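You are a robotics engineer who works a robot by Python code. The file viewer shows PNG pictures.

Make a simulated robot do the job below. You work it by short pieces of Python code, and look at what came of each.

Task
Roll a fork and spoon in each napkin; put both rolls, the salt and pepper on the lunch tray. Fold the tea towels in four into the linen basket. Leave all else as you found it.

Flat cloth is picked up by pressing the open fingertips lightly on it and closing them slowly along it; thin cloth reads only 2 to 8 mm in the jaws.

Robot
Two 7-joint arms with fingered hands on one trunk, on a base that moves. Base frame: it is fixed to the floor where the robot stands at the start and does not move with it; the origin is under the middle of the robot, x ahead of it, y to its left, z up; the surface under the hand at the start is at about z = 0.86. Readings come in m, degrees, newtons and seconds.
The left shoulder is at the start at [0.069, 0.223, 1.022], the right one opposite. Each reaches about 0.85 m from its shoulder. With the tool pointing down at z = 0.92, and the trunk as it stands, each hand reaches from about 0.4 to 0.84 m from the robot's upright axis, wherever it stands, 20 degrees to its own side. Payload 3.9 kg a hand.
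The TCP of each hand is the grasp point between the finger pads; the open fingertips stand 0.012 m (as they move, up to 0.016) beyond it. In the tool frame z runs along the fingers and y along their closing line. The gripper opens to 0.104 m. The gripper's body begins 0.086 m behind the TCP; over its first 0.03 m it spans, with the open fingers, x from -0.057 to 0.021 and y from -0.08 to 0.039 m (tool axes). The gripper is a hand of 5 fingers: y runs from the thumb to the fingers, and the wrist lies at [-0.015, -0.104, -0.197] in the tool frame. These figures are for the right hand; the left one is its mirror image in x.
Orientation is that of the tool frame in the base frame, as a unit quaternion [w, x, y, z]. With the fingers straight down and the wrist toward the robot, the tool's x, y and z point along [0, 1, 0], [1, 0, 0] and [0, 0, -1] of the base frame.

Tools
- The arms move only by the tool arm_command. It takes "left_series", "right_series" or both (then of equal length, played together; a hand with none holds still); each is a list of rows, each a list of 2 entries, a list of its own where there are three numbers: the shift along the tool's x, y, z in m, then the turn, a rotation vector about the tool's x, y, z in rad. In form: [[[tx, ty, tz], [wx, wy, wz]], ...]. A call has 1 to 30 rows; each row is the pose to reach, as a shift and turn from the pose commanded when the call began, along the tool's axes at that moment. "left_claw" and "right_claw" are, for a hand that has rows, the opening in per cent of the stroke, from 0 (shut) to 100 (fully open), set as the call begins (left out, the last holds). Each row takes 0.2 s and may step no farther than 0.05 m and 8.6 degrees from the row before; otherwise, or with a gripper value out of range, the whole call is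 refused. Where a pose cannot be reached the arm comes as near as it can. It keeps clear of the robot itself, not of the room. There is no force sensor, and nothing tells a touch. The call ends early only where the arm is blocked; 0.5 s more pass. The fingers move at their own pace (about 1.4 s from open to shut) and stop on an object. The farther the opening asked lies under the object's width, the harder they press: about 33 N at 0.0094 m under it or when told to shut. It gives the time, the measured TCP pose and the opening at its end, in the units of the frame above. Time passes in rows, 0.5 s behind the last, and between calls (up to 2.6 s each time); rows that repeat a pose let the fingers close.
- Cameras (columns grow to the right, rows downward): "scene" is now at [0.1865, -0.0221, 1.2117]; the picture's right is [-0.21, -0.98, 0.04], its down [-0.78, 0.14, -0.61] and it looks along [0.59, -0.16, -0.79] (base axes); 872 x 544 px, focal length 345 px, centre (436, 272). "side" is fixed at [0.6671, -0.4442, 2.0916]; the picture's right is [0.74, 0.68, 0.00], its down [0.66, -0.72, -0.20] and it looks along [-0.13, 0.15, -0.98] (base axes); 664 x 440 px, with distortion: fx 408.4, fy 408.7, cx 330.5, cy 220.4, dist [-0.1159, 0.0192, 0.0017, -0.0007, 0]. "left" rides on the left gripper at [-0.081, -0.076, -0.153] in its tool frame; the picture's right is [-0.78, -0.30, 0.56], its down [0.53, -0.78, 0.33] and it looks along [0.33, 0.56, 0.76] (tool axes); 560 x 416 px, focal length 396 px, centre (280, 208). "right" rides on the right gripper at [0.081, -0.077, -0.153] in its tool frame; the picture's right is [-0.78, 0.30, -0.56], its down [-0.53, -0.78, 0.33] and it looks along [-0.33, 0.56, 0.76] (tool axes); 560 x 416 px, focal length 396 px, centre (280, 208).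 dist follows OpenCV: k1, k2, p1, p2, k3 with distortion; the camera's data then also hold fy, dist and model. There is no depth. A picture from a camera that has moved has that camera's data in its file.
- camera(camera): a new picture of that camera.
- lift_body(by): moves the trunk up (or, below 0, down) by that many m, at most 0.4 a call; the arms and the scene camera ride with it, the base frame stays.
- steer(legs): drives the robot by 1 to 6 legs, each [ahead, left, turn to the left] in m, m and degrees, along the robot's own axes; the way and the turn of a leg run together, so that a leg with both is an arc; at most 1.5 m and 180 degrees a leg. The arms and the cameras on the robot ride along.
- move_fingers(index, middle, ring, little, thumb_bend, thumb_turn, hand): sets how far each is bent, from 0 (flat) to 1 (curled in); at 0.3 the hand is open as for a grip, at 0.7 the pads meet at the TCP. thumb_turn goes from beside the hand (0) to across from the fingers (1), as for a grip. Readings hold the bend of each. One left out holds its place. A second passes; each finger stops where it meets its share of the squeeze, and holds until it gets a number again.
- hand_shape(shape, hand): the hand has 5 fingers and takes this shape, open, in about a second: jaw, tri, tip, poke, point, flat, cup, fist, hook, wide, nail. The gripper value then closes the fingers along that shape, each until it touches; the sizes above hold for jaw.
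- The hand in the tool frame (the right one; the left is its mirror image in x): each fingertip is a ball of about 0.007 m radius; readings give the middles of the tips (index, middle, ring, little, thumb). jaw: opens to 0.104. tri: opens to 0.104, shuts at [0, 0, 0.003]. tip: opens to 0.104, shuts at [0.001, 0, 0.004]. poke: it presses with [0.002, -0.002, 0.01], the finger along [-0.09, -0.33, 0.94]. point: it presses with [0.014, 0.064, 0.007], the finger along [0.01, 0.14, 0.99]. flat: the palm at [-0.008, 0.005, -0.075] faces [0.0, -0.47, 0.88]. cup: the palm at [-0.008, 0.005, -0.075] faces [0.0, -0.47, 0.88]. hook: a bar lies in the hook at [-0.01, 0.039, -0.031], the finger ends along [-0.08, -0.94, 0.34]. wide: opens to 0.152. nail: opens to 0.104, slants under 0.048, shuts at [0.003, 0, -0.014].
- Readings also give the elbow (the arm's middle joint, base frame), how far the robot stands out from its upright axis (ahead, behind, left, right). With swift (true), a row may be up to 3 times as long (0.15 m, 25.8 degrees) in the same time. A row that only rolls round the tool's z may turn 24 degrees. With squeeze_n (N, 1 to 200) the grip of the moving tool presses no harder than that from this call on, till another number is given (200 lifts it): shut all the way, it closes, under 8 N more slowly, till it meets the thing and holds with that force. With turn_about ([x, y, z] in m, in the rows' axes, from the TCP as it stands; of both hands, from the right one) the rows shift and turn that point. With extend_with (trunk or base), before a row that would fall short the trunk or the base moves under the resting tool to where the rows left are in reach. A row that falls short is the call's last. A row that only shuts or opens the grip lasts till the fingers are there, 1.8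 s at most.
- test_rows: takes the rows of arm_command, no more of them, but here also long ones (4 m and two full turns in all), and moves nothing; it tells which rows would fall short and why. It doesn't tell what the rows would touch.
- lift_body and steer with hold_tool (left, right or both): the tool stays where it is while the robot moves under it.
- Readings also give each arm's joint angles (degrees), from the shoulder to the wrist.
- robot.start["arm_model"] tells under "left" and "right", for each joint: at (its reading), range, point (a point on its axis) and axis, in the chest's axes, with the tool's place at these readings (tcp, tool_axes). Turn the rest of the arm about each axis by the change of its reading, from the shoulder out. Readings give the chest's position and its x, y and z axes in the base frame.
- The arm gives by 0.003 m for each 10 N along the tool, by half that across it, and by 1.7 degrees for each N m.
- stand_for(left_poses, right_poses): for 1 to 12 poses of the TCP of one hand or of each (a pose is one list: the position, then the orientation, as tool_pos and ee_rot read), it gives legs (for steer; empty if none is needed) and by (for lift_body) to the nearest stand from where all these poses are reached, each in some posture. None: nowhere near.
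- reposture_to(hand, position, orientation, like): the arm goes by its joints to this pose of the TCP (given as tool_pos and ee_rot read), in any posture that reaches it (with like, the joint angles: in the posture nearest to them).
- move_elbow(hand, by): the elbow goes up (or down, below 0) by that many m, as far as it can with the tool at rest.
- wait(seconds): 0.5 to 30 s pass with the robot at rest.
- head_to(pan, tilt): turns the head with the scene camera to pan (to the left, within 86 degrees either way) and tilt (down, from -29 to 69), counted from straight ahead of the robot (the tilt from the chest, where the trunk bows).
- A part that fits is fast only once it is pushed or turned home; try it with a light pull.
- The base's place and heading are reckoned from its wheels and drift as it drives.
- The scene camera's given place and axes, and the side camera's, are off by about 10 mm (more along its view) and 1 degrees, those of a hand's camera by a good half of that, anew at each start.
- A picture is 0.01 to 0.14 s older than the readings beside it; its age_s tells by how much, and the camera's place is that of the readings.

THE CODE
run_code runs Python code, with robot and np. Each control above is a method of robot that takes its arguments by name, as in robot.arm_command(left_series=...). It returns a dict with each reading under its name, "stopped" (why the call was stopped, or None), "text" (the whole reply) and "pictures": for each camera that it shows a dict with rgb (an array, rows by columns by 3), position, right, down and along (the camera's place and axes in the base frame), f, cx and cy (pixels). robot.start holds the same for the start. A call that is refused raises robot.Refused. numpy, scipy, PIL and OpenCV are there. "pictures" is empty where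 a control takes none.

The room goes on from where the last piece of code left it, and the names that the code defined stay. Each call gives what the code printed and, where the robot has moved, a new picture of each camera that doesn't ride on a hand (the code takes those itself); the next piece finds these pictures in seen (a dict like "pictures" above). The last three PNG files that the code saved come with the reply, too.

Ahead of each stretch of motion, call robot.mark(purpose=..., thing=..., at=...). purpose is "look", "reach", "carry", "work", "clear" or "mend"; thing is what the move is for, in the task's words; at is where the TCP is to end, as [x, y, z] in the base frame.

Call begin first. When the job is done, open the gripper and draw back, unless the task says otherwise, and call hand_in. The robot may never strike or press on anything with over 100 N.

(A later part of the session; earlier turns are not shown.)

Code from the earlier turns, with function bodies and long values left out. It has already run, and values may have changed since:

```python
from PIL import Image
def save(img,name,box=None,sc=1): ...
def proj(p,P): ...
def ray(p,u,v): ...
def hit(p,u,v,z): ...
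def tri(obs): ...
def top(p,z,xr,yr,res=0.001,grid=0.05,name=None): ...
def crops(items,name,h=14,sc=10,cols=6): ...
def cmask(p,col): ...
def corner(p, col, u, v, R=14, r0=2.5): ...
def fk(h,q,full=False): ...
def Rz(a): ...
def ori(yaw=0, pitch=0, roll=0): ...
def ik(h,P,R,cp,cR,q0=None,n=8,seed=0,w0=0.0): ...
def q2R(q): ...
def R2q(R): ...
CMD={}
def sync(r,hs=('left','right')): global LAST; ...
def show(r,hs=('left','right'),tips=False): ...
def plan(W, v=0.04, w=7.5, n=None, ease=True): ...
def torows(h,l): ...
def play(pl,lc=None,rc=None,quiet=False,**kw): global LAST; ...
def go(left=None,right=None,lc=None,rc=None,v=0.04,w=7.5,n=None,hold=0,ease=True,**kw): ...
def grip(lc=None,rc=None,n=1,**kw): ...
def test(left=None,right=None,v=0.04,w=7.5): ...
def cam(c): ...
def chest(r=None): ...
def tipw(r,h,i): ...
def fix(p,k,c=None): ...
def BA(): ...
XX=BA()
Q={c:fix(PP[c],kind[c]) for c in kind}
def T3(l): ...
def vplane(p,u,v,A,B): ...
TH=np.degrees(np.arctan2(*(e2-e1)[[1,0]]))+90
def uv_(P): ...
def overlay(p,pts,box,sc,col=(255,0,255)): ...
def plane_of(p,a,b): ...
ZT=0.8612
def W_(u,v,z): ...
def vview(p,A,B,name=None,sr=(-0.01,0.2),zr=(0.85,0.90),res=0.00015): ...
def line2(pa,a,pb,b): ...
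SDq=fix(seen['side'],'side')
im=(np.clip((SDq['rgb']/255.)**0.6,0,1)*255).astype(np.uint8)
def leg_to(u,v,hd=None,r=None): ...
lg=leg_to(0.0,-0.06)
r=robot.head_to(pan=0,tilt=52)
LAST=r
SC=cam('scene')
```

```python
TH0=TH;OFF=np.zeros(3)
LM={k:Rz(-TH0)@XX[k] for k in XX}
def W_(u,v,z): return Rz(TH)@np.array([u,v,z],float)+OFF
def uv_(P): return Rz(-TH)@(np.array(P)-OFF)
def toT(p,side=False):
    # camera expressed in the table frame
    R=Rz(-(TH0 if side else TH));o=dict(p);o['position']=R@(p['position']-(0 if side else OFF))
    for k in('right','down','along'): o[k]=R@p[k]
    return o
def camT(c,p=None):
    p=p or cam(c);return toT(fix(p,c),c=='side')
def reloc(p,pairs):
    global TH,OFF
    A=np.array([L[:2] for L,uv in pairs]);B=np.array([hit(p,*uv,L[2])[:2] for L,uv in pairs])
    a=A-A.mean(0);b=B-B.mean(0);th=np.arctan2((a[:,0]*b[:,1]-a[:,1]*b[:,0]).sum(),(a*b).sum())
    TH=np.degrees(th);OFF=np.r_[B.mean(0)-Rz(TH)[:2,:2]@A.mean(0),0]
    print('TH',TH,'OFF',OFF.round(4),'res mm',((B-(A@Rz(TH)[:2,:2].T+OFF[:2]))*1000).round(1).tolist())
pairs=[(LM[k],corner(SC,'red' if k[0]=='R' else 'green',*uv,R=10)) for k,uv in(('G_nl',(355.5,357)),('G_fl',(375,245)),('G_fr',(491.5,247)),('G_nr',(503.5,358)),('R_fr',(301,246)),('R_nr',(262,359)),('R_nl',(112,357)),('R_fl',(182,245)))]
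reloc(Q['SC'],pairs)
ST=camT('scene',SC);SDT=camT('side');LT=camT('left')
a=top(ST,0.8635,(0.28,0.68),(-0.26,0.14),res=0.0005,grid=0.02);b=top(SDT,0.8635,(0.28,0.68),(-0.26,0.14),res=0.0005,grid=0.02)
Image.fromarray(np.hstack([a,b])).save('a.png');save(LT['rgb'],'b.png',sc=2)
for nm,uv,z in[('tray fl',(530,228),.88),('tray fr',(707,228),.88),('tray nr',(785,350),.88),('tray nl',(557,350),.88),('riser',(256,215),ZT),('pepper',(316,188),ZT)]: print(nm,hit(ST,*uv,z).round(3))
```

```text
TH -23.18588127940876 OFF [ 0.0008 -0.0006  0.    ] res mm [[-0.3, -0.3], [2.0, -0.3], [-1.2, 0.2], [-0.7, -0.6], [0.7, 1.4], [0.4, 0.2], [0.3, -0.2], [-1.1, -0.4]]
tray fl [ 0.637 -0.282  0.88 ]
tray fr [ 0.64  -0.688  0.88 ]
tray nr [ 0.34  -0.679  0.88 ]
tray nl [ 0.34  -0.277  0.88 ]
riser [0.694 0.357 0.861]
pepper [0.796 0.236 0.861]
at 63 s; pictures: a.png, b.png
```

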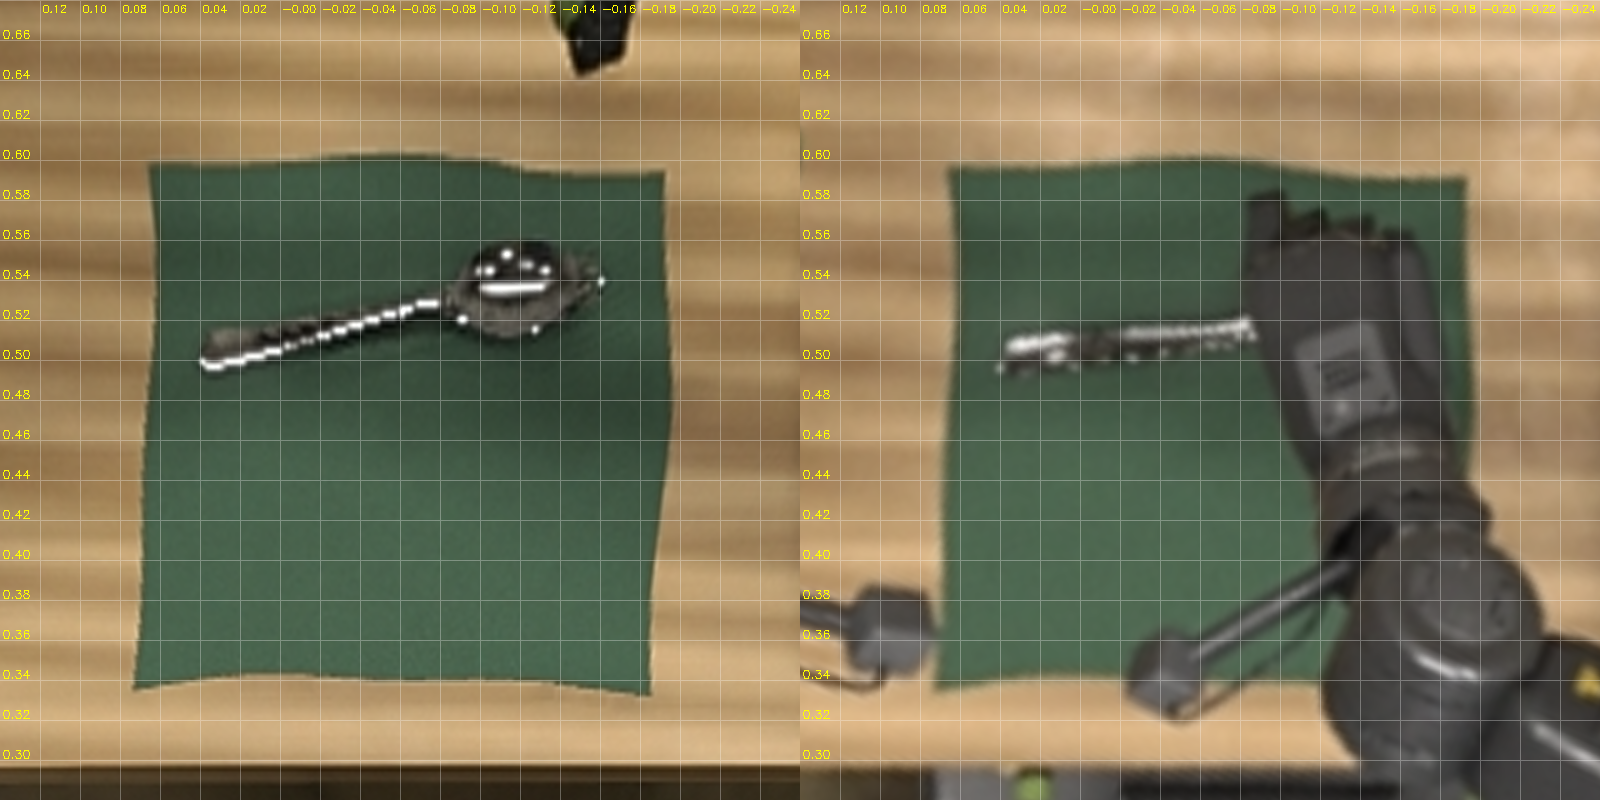

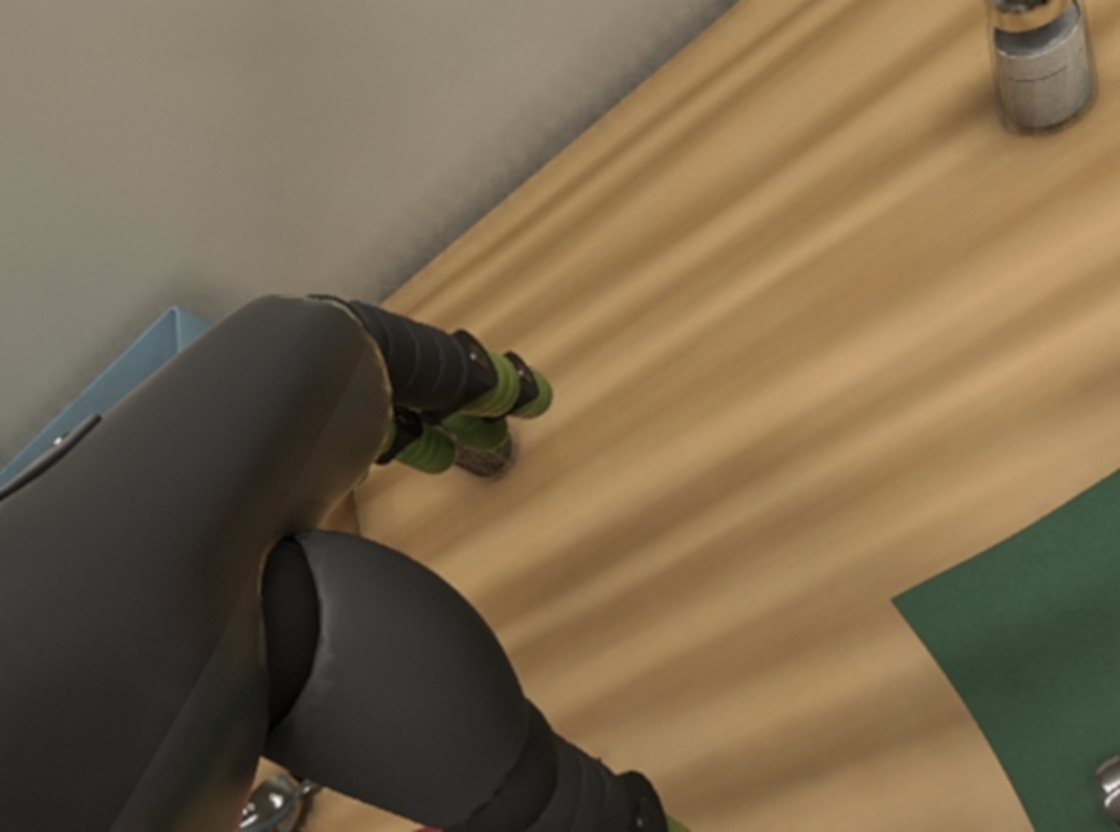

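```python
def O_(yaw=0,pitch=0,roll=0): return ori(TH+yaw,pitch,roll)
def OH(h,yaw=0,pitch=0,lean=0):
    # mirrored for the left hand: yaw>0 turns the fingers inward; lean>0 tips the hand toward the index side
    s=1 if h=='right' else -1
    return O_(s*yaw,pitch,-s*lean)
def tipsT(r,h): return np.array([uv_(tipw(r,h,i)) for i in(0,4)])
RR=OH('right',82,0,20);RL=OH('left',82,0,20)
WR=[(W_(0.58,-0.16,0.93),RR),(W_(0.586,-0.164,0.872),RR)];WL=[(W_(0.585,0.05,0.93),RL),(W_(0.59,0.036,0.872),RL)]
test(left=WL+[(W_(0.48,0.02,0.89),RL)],right=WR+[(W_(0.5,-0.148,0.9),RR)])
```

```text
every row is in reach
left fingertips at the last pose, as now bent (base frame): [[0.429, -0.225, 0.887], [0.445, -0.23, 0.892], [0.459, -0.235, 0.902], [0.467, -0.234, 0.925], [0.465, -0.114, 0.89]]
right fingertips at the last pose, as now bent (base frame): [[0.405, -0.315, 0.913], [0.392, -0.334, 0.948], [0.401, -0.343, 0.961], [0.409, -0.349, 0.971], [0.385, -0.348, 0.914]]
at 63 s; pictures: scene, side
```

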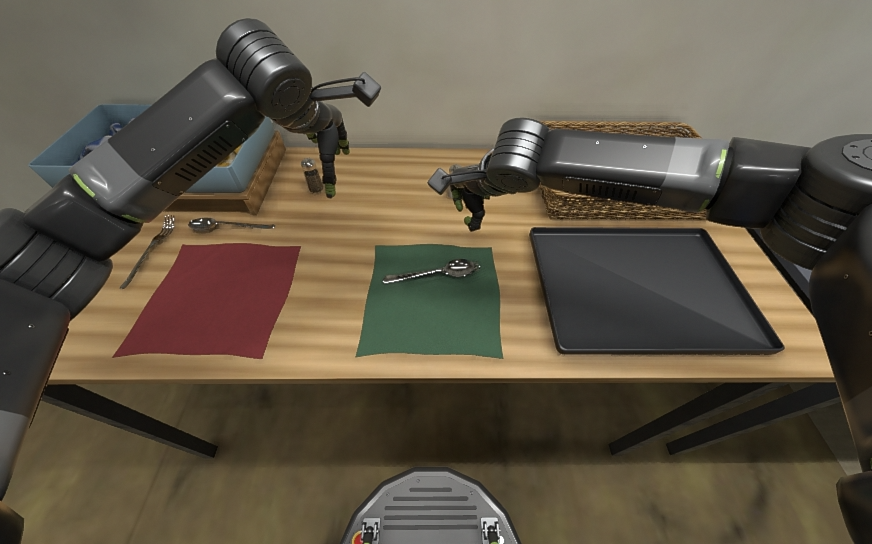

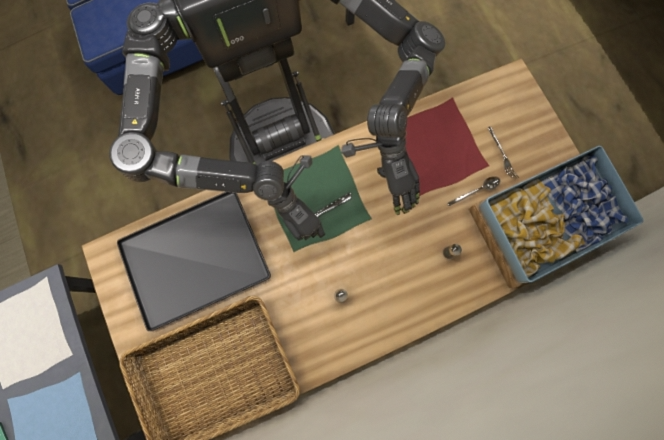

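```python
robot.mark(purpose="reach",thing="far corners of the green napkin",at=W_(0.586,-0.164,0.872).tolist())
robot.hand_shape(shape='tip',hand='right');LAST=robot.hand_shape(shape='tip',hand='left')
r=go(left=[(W_(0.588,0.038,0.905),RL)],right=[(W_(0.584,-0.164,0.905),RR)],lc=29,rc=29,v=0.03,w=7)
for h in('left','right'): print(h,r[h+'_fingertips'],tipsT(r,h).round(4))
def pics(box=(330,180,540,380),sc=5):
    global ST,LT,RT
    ST=camT('scene');LT=camT('left');RT=camT('right')
    save(ST['rgb'],'a.png',box=box,sc=sc);save(np.hstack([LT['rgb'],RT['rgb']]),'b.png',sc=1.6)
pics()
```

```text
t 68.5 stopped None
  left pos [0.5561, -0.1946, 0.9069] err mm [-0.2  2.6  1.9] rot err 0.2 w 0.0302 bend [0.58, 0.93, 0.95, 0.96, 0.59, 1.0] q [60.1, 28.7, -65.8, 72.0, 79.5, -51.0, -57.2] elb [0.3687, 0.1762, 1.1095]
  right pos [0.4726, -0.3815, 0.9039] err mm [-0.5 -0.2 -1.1] rot err 0.2 w 0.0301 bend [0.58, 0.93, 0.95, 0.96, 0.58, 1.0] q [77.5, 32.9, -97.6, 73.7, 101.3, -34.1, -57.4] elb [0.0925, -0.5207, 1.1871]
left [[0.0007, 0.0222, 0.0036], [0.0095, -0.0041, -0.0469], [0.0251, -0.0074, -0.055], [0.0358, -0.0084, -0.0615], [-0.0001, -0.0225, 0.0024]] [[0.5918 0.0186 0.9037]
 [0.5844 0.0627 0.9046]]
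right [[0.0005, 0.0226, 0.0039], [-0.0095, -0.0038, -0.0468], [-0.0256, -0.0079, -0.0548], [-0.0355, -0.0081, -0.0608], [-0.0002, -0.0225, 0.0028]] [[ 0.5876 -0.1421  0.9001]
 [ 0.5817 -0.1868  0.9013]]
at 69 s; pictures: scene, side, a.png, b.png
```

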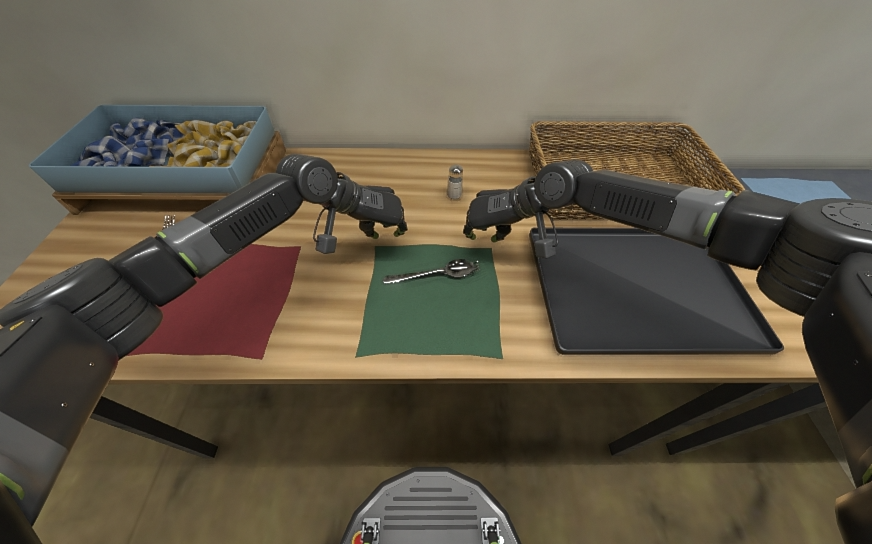

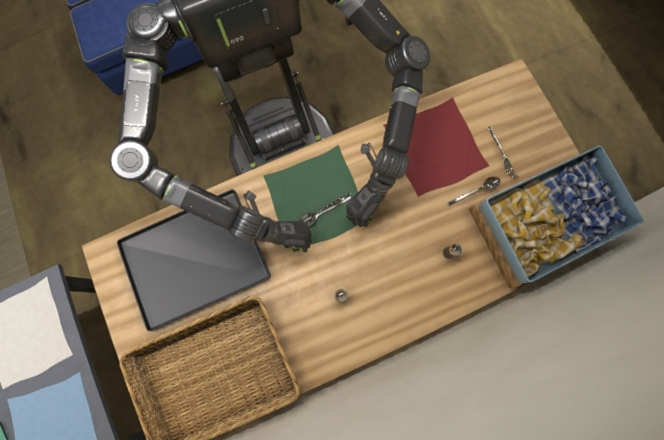

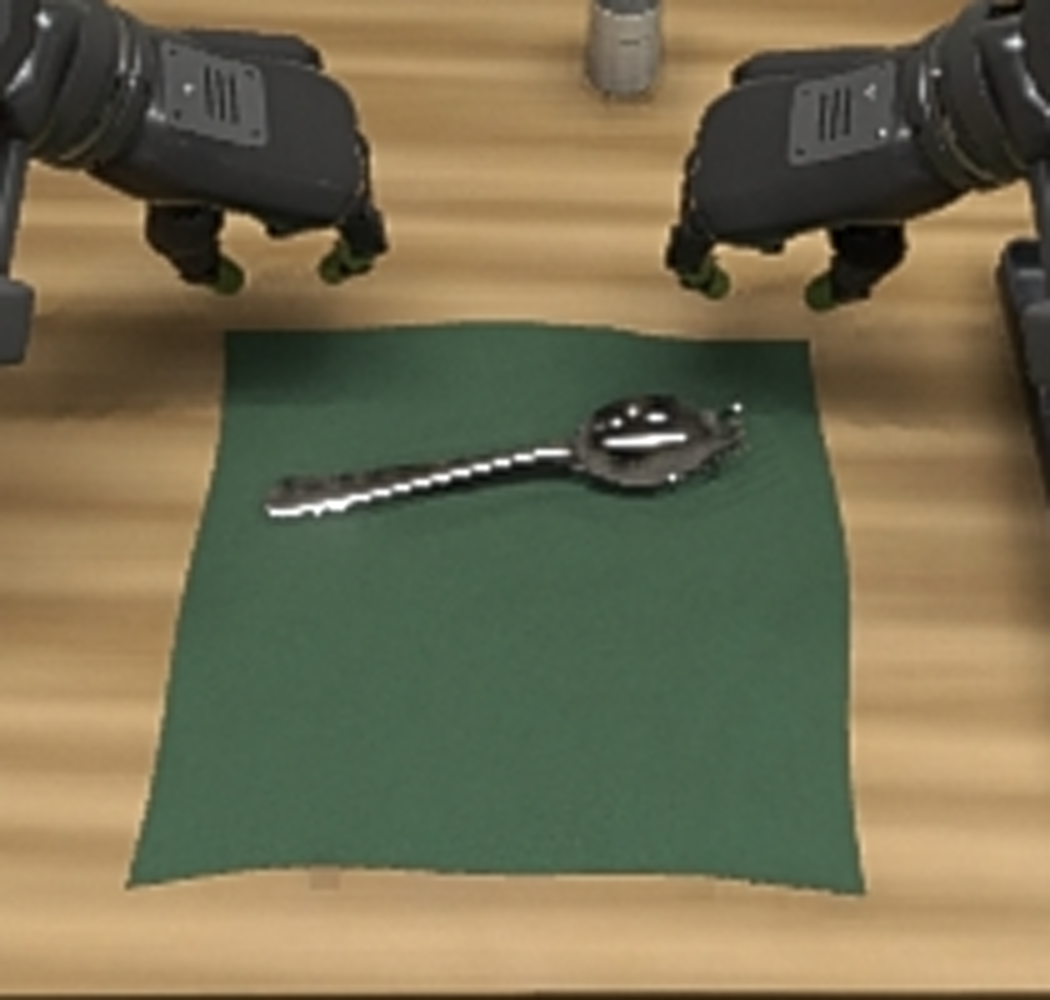

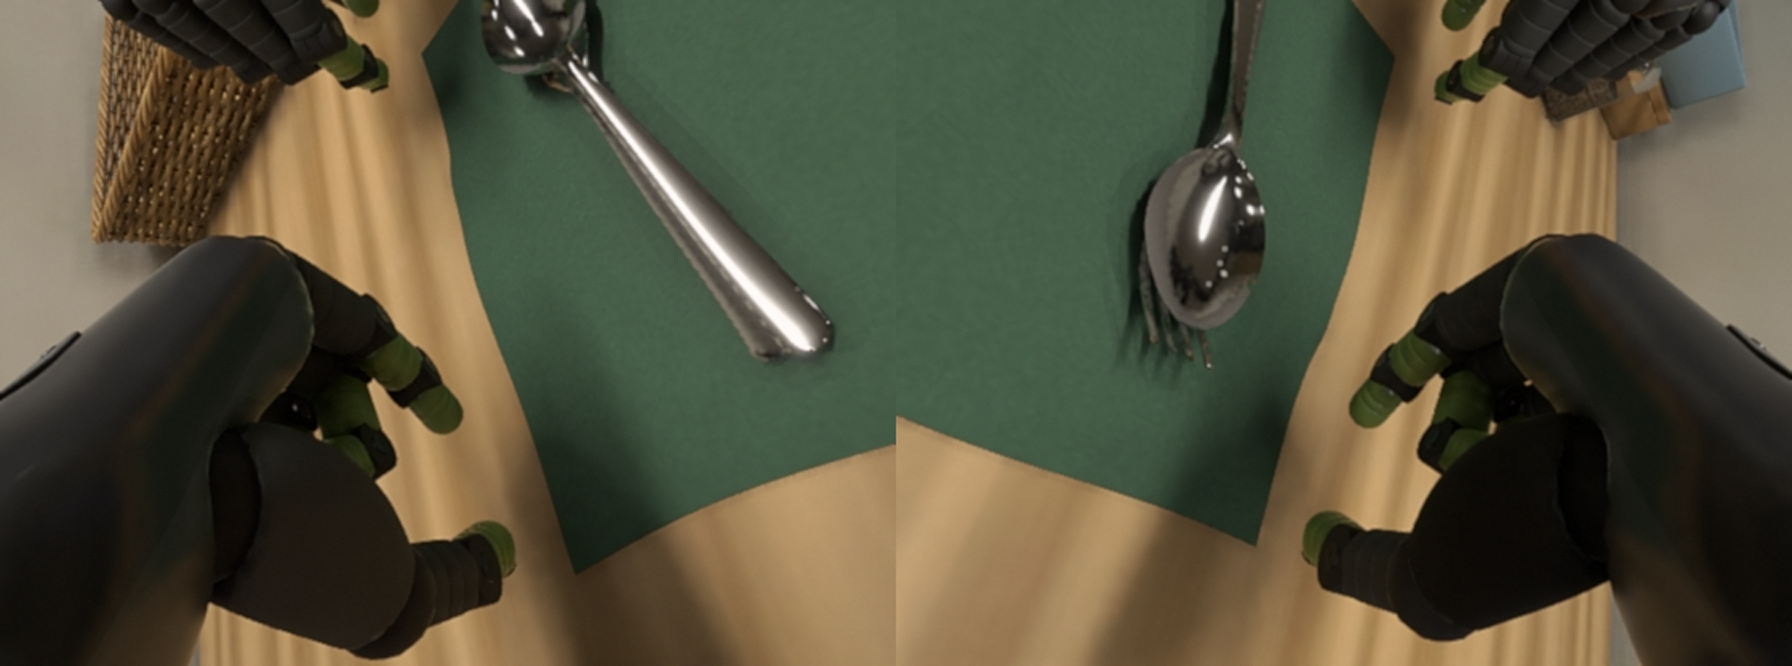

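```python
print(hit(LT,360.5,358.5,0.8635),hit(RT,225,341,0.8635),LM['G_fl'],LM['G_fr'])
for T_,h,uvs in((LT,'left',[(274,256),(306,341)]),(RT,'right',[(298,252),(269,336)])): print(h,(proj(T_,tipsT(r,h))-uvs).round(1))
def err(h): return np.array(LAST[h+'_tool_pos'])-CMD[h][0]
def tp(h,u,v,z,R,comp=None):
    # pose whose index/thumb midpoint is at (u,v,z)
    t=np.array(LAST[h+'_fingertips']);m=(t[0]+t[4])/2;m[1]=0
    return (W_(u,v,z)-R@m-(0 if comp is None else comp[h]),R)
E={h:err(h) for h in CMD}
RR=OH('right',85,1.5,20);RL=OH('left',85,1.3,20)
ZC=0.8635+0.007
r=go(left=[tp('left',0.586,0.034,ZC+.012,RL,E),tp('left',0.586,0.034,ZC-.003,RL,E)],right=[tp('right',0.581,-0.163,ZC+.012,RR,E),tp('right',0.581,-0.163,ZC-.003,RR,E)],v=[.014,.007])
for h in('left','right'): print(h,tipsT(r,h).round(4),((err(h)-E[h])*1000).round(1))
pics()
```

```text
[0.59776618 0.06797478 0.8635    ] [ 0.5915685  -0.19012336  0.8635    ] [0.59751237 0.06601092 0.86334941] [ 0.59490234 -0.19090143  0.86339557]
left [[11.4  5.5]
 [10.7  4.9]]
right [[-3.8 -1.1]
 [ 1.5 -3.1]]
t 69.9 stopped None
  left pos [0.5503, -0.2015, 0.8734] err mm [-1.5  0.7  5.1] rot err 0.4 w 0.0308 bend [0.58, 0.93, 0.95, 0.96, 0.59, 1.0] q [57.8, 26.8, -66.8, 67.2, 83.6, -47.9, -65.5] elb [0.3607, 0.1682, 1.0981]
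  right pos [0.4682, -0.3807, 0.8733] err mm [-2.  -2.1  1.5] rot err 0.2 w 0.03 bend [0.58, 0.93, 0.95, 0.96, 0.58, 1.0] q [72.6, 31.9, -95.4, 69.5, 107.5, -33.2, -69.1] elb [0.0877, -0.5119, 1.1655]
left [[0.5882 0.0097 0.8707]
 [0.5845 0.0543 0.8708]] [-1.3 -1.9  3.2]
right [[ 0.5822 -0.1428  0.8701]
 [ 0.5785 -0.1878  0.8701]] [-1.6 -1.9  2.6]
at 70 s; pictures: scene, side, a.png, b.png
```

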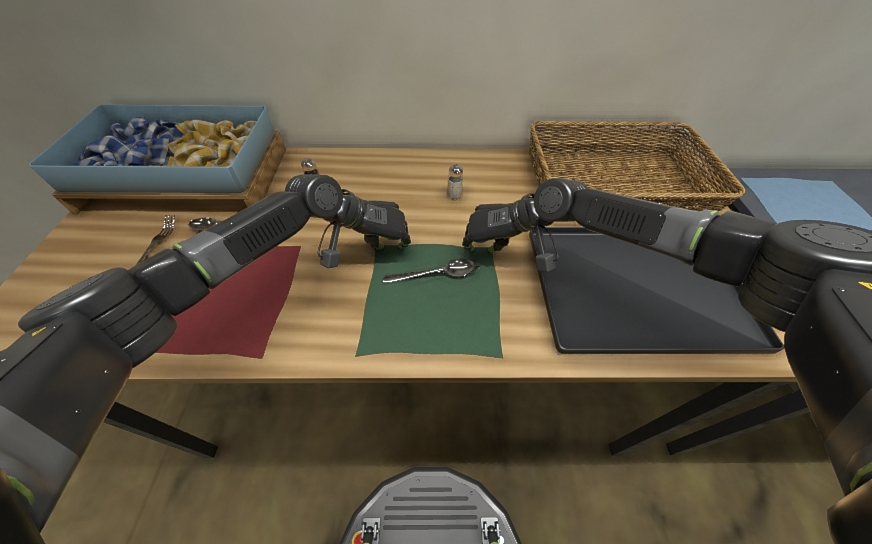

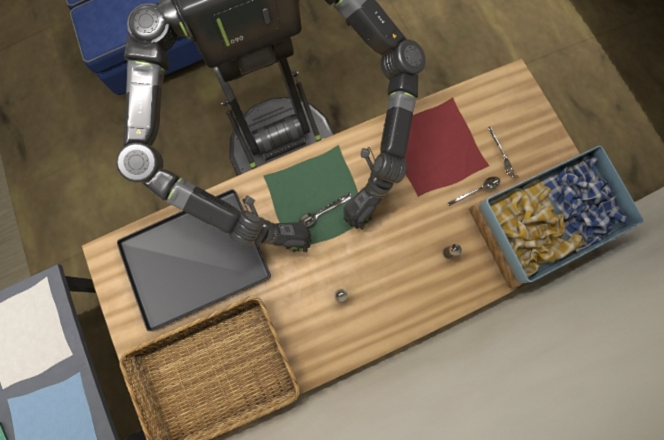

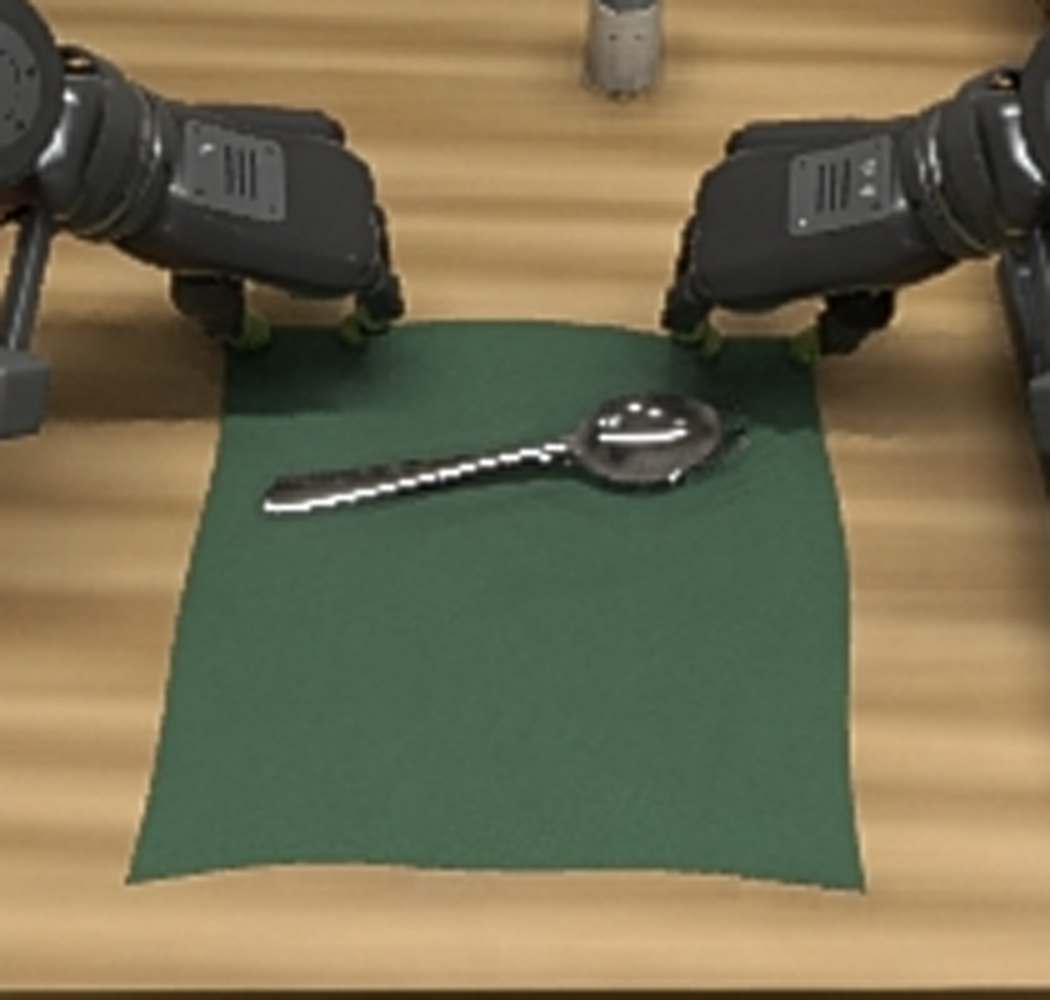

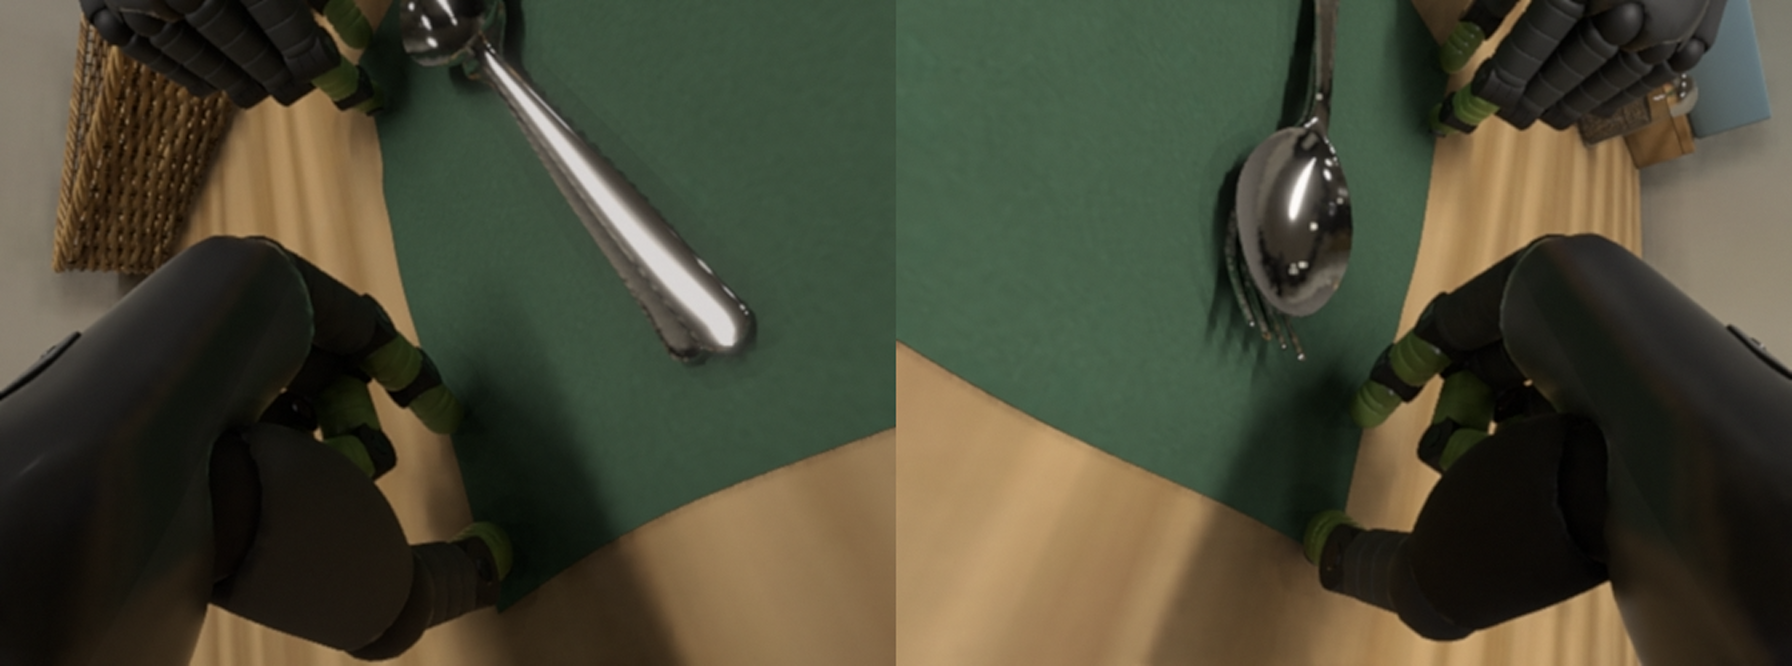

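```python
def sh(h,du=0,dv=0,dz=0,R=None):
    return (CMD[h][0]+Rz(TH)@np.array([du,dv,dz],float),CMD[h][1] if R is None else R)
robot.mark(purpose="work",thing="far edge of the green napkin",at=W_(0.581,-0.148,0.873).tolist())
r=play({'left':[sh('left',0,-d_,.001) for d_ in(.004,.008,.012,.015,.015,.015)],'right':[sh('right',0,d_,.0005) for d_ in(.004,.008,.012,.015,.015,.015)]},lc=0,rc=0,squeeze_n=7)
for h in('left','right'): print(h,tipsT(r,h).round(4),((err(h)-E[h])*1000).round(1))
pics()
```

```text
t 71.6 stopped None
  left pos [0.5439, -0.2139, 0.8731] err mm [-2.   2.   3.8] rot err 0.3 w 0.0002 bend [0.67, 0.93, 0.95, 0.96, 0.7, 1.0] q [58.0, 25.3, -67.2, 67.3, 82.1, -47.6, -63.5] elb [0.3588, 0.1574, 1.0948]
  right pos [0.4739, -0.366, 0.874] err mm [-2.2 -1.2  1.7] rot err 0.2 w 0.0 bend [0.7, 0.93, 0.95, 0.96, 0.7, 1.0] q [73.1, 30.2, -96.1, 69.5, 105.9, -32.5, -66.4] elb [0.0988, -0.5102, 1.1633]
left [[0.5843 0.013  0.868 ]
 [0.5856 0.0233 0.8699]] [-1.8 -0.5  1.9]
right [[ 0.5775 -0.148   0.8708]
 [ 0.5803 -0.1595  0.8705]] [-1.8 -1.   2.8]
at 72 s; pictures: scene, side, a.png, b.png
```

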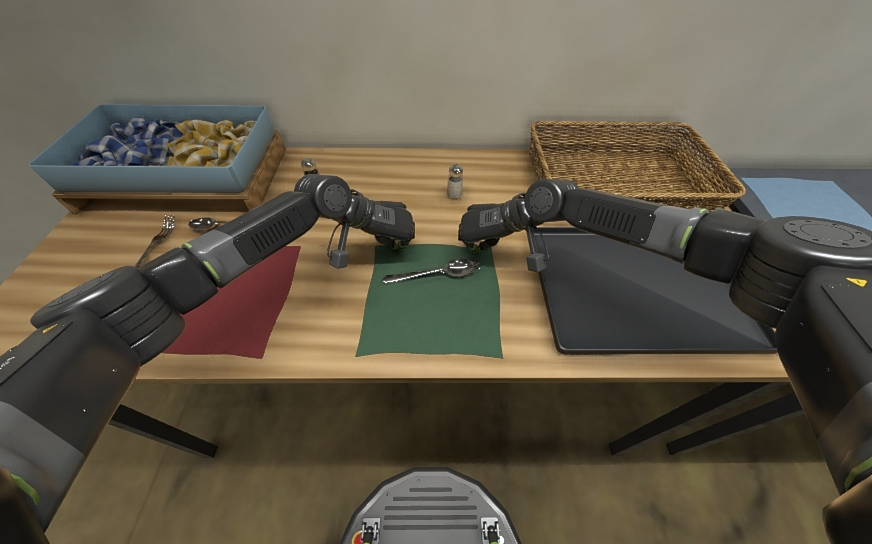

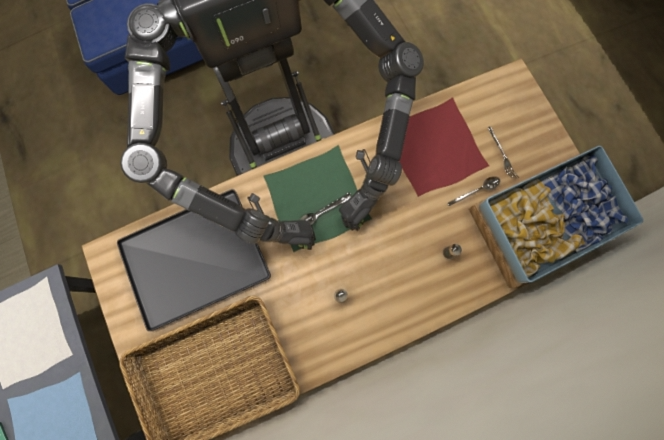

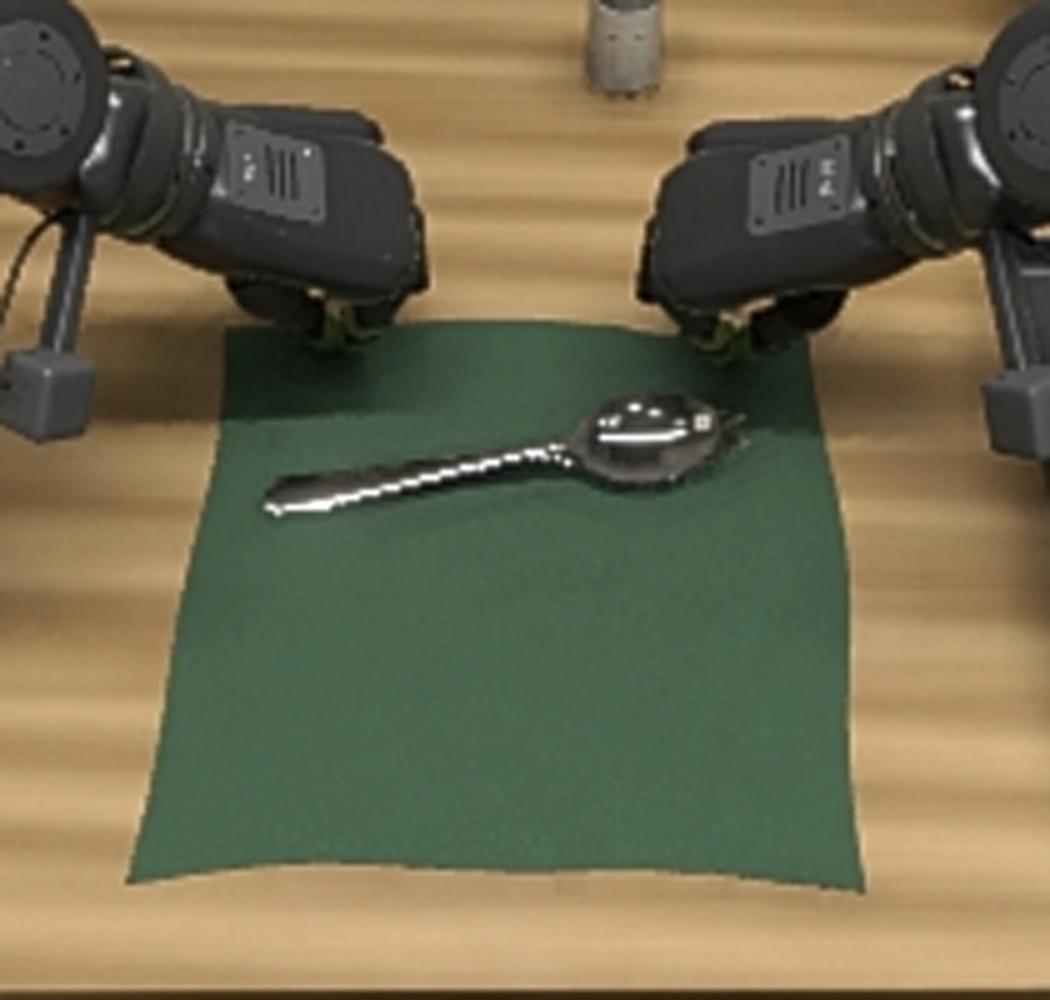

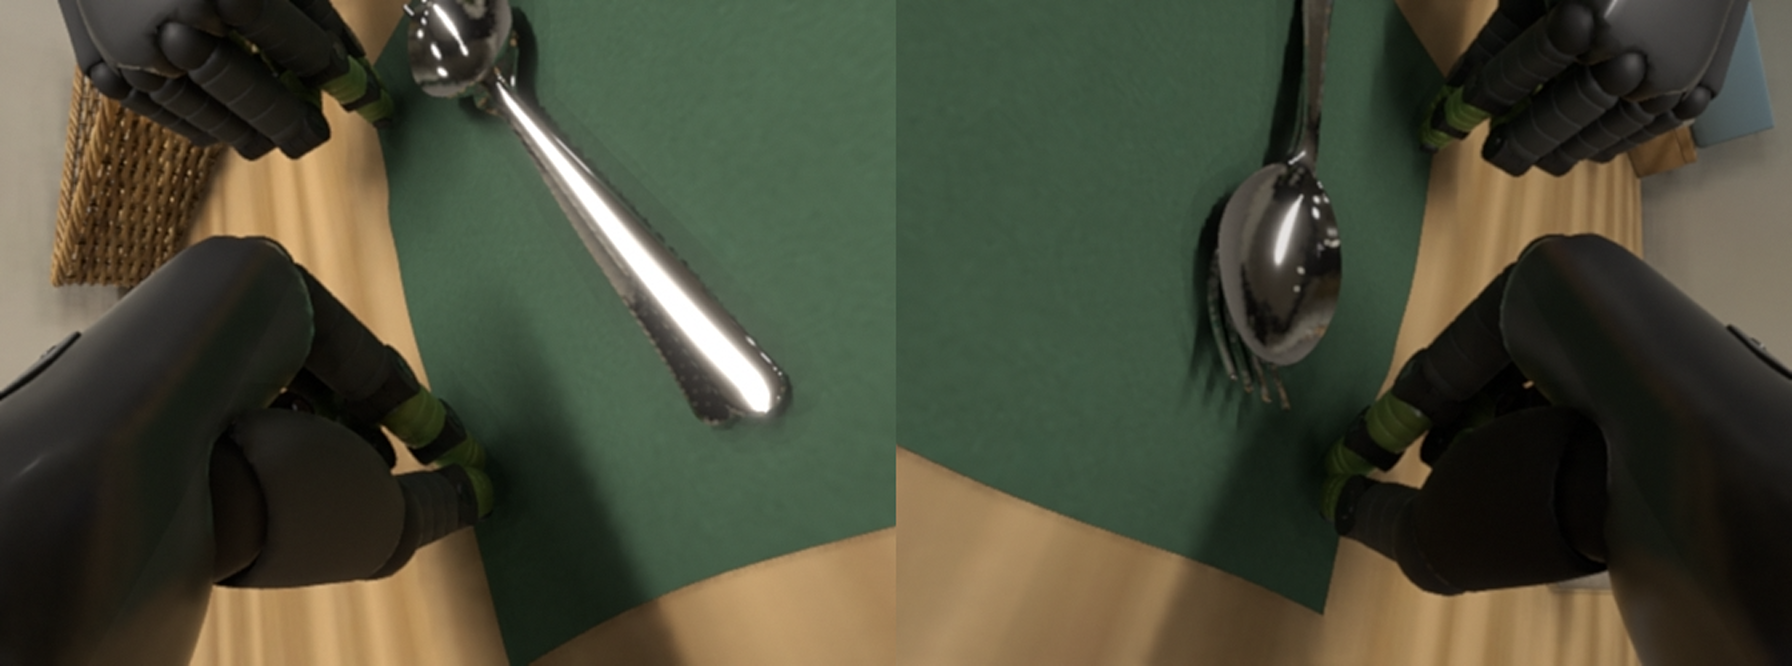

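```python
robot.mark(purpose="mend",thing="far corners of the green napkin",at=W_(0.581,-0.160,0.872).tolist())
r=play({'left':[sh('left',0,.004,.003),sh('left',0,.011,.004),sh('left',0,.014,.003),sh('left',0,.014,-.001),sh('left',0,.014,-.003)],'right':[sh('right',0,-.004,.003),sh('right',0,-.008,.004),sh('right',0,-.010,.003),sh('right',0,-.010,-.001),sh('right',0,-.010,-.0035)]},lc=32,rc=32,squeeze_n=200)
for h in('left','right'): print(h,tipsT(r,h).round(4),((err(h)-E[h])*1000).round(1),uv_(CMD[h][0]).round(4))
print(r['chest position'],r['chest axes'])
pics()
```

```text
t 74.0 stopped None
  left pos [0.5508, -0.2008, 0.8724] err mm [-0.6  2.3  6.1] rot err 0.6 w 0.0324 bend [0.56, 0.93, 0.95, 0.96, 0.57, 1.0] q [57.6, 26.5, -66.4, 67.0, 83.1, -48.2, -65.4] elb [0.3588, 0.1669, 1.0978]
  right pos [0.4701, -0.3753, 0.8738] err mm [-2.1 -1.3  5. ] rot err 0.3 w 0.0332 bend [0.57, 0.93, 0.95, 0.96, 0.57, 1.0] q [72.5, 31.1, -95.3, 69.2, 106.0, -33.1, -67.6] elb [0.0925, -0.5136, 1.1632]
left [[0.5886 0.0082 0.8686]
 [0.5828 0.0574 0.8699]] [-0.4 -0.3  4.2] [0.5859 0.0307 0.8663]
right [[ 0.5825 -0.1367  0.87  ]
 [ 0.5786 -0.1853  0.8707]] [-1.6 -1.1  6.1] [ 0.5803 -0.1576  0.8688]
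[-0.0522, -0.0427, 1.251] [[0.9207, -0.3903, -0.0033], [0.3903, 0.9207, 0.0002], [0.003, -0.0014, 1.0]]
at 74 s; pictures: scene, side, a.png, b.png
```

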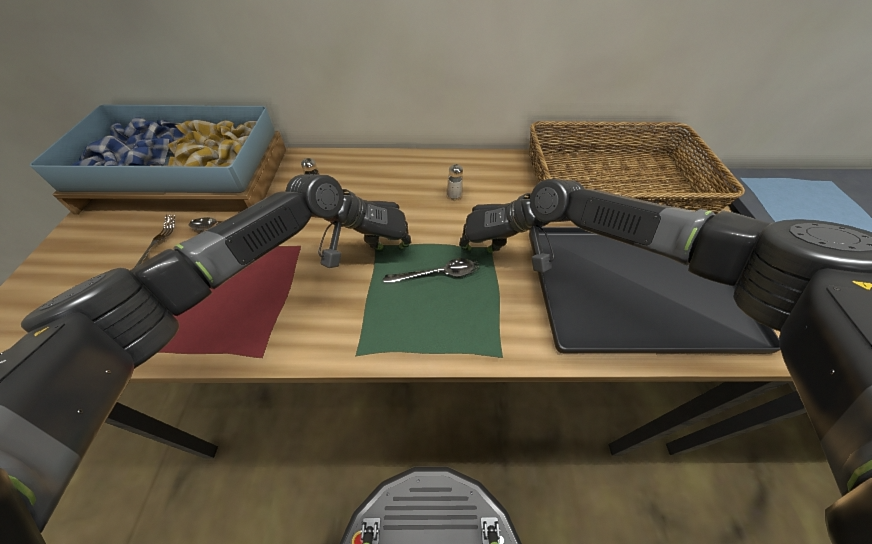

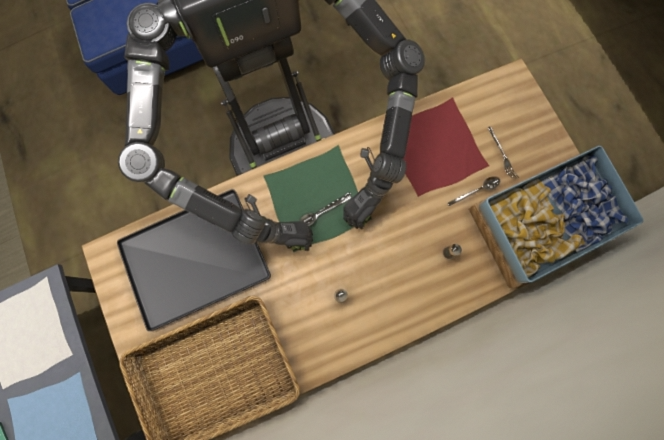

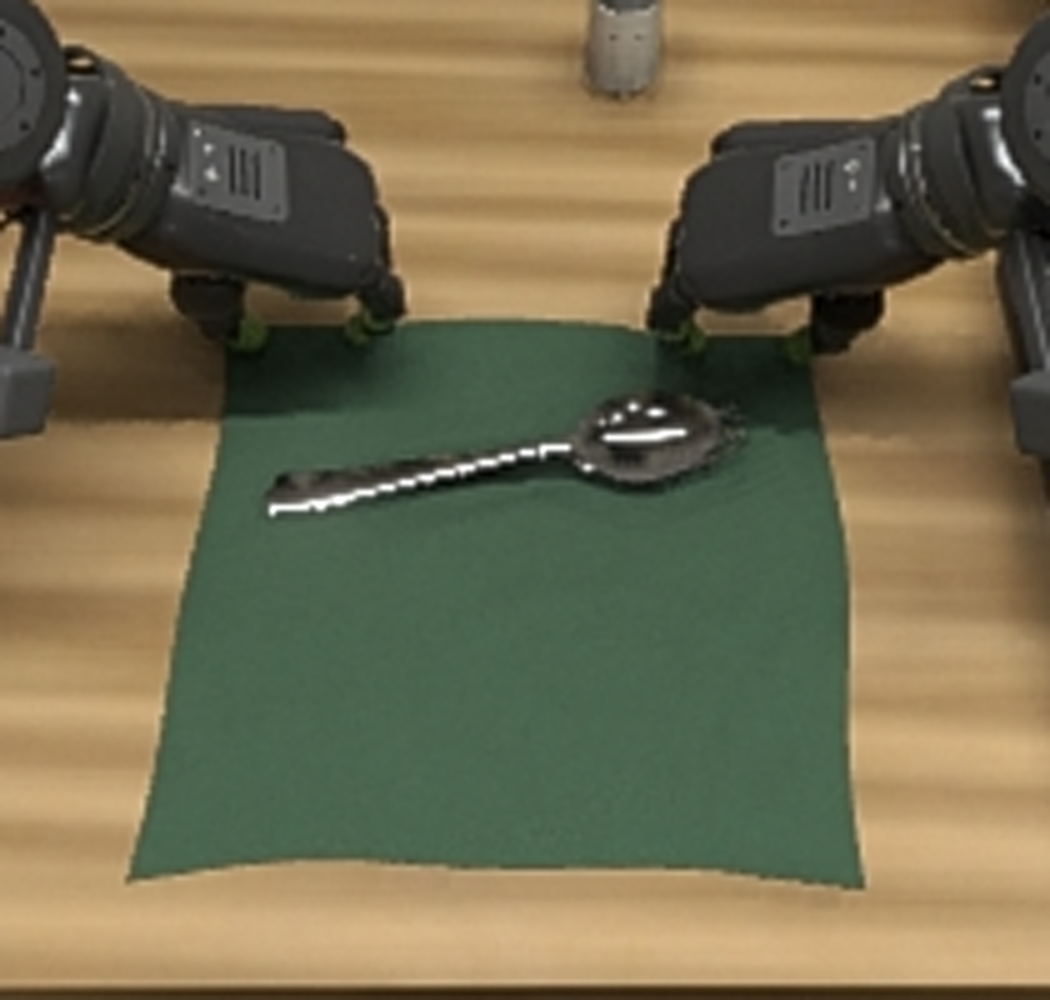

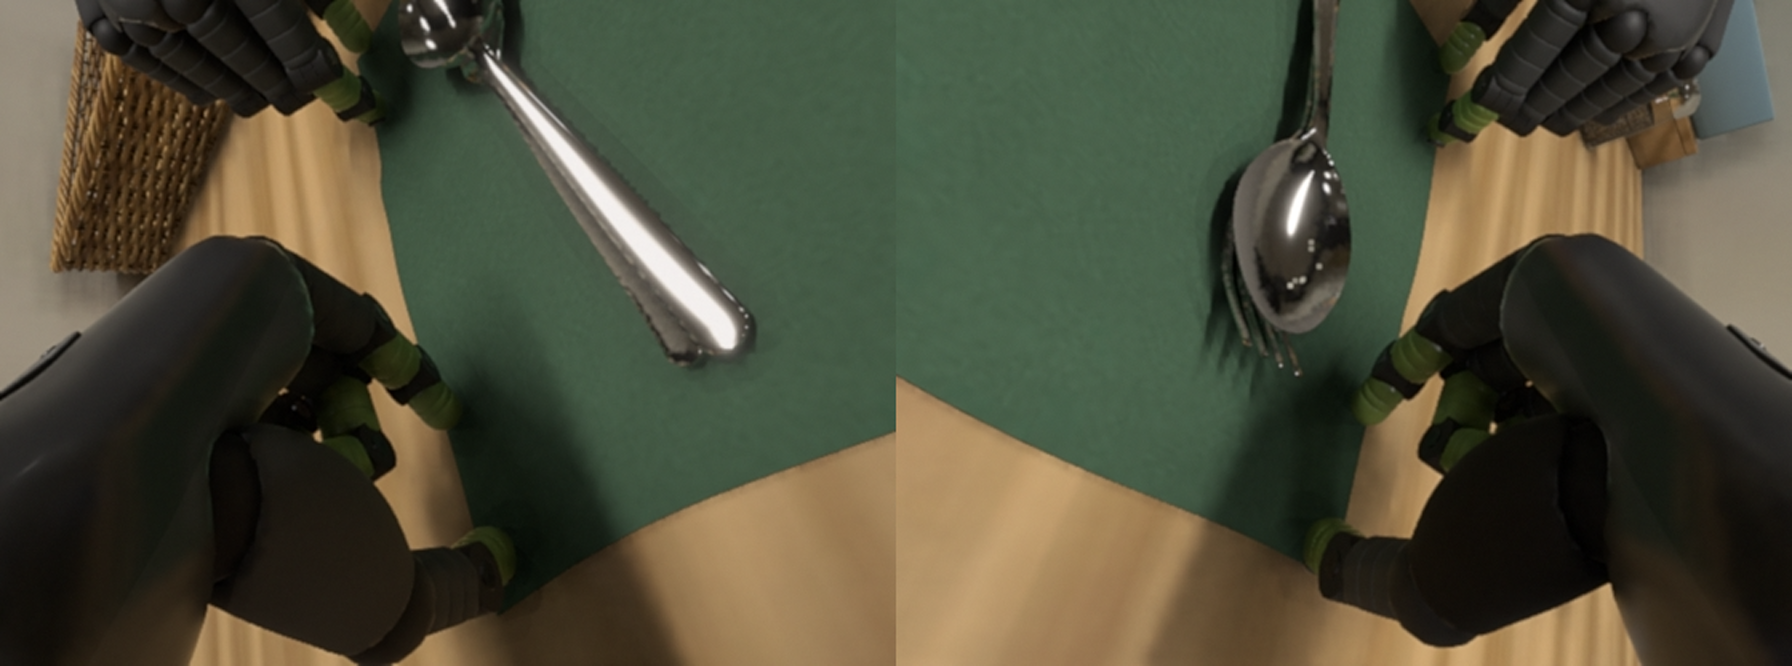

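```python
RR=OH('right',85,3,20);RL=OH('left',85,3.3,20)
robot.mark(purpose="work",thing="far edge of the green napkin",at=W_(0.581,-0.150,0.873).tolist())
r=play({'left':[sh('left',0,-.002,0,RL),sh('left',0,-.004,0,RL)],'right':[sh('right',0,.002,0,RR),sh('right',0,.004,0,RR)]},lc=16,rc=16)
for h in('left','right'): print(h,tipsT(r,h).round(4),((err(h)-E[h])*1000).round(1),uv_(CMD[h][0]).round(4))
pics()
```

```text
t 75.5 stopped None
  left pos [0.5497, -0.2028, 0.8726] err mm [-0.1  4.   6.3] rot err 0.6 w 0.0178 bend [0.62, 0.93, 0.95, 0.96, 0.62, 1.0] q [56.8, 26.4, -65.2, 66.6, 84.9, -47.6, -67.4] elb [0.359, 0.1659, 1.0929]
  right pos [0.4718, -0.3722, 0.8732] err mm [-2.  -1.9  4.4] rot err 0.6 w 0.0199 bend [0.62, 0.93, 0.95, 0.96, 0.61, 1.0] q [71.7, 31.1, -94.3, 69.0, 106.8, -32.8, -68.6] elb [0.092, -0.5103, 1.1599]
left [[0.5873 0.0147 0.8697]
 [0.5861 0.0526 0.8689]] [0.  1.4 4.4] [0.5859 0.0267 0.8663]
right [[ 0.5815 -0.1386  0.8695]
 [ 0.5809 -0.1782  0.8704]] [-1.5 -1.7  5.5] [ 0.5803 -0.1536  0.8688]
at 76 s; pictures: scene, side, a.png, b.png
```

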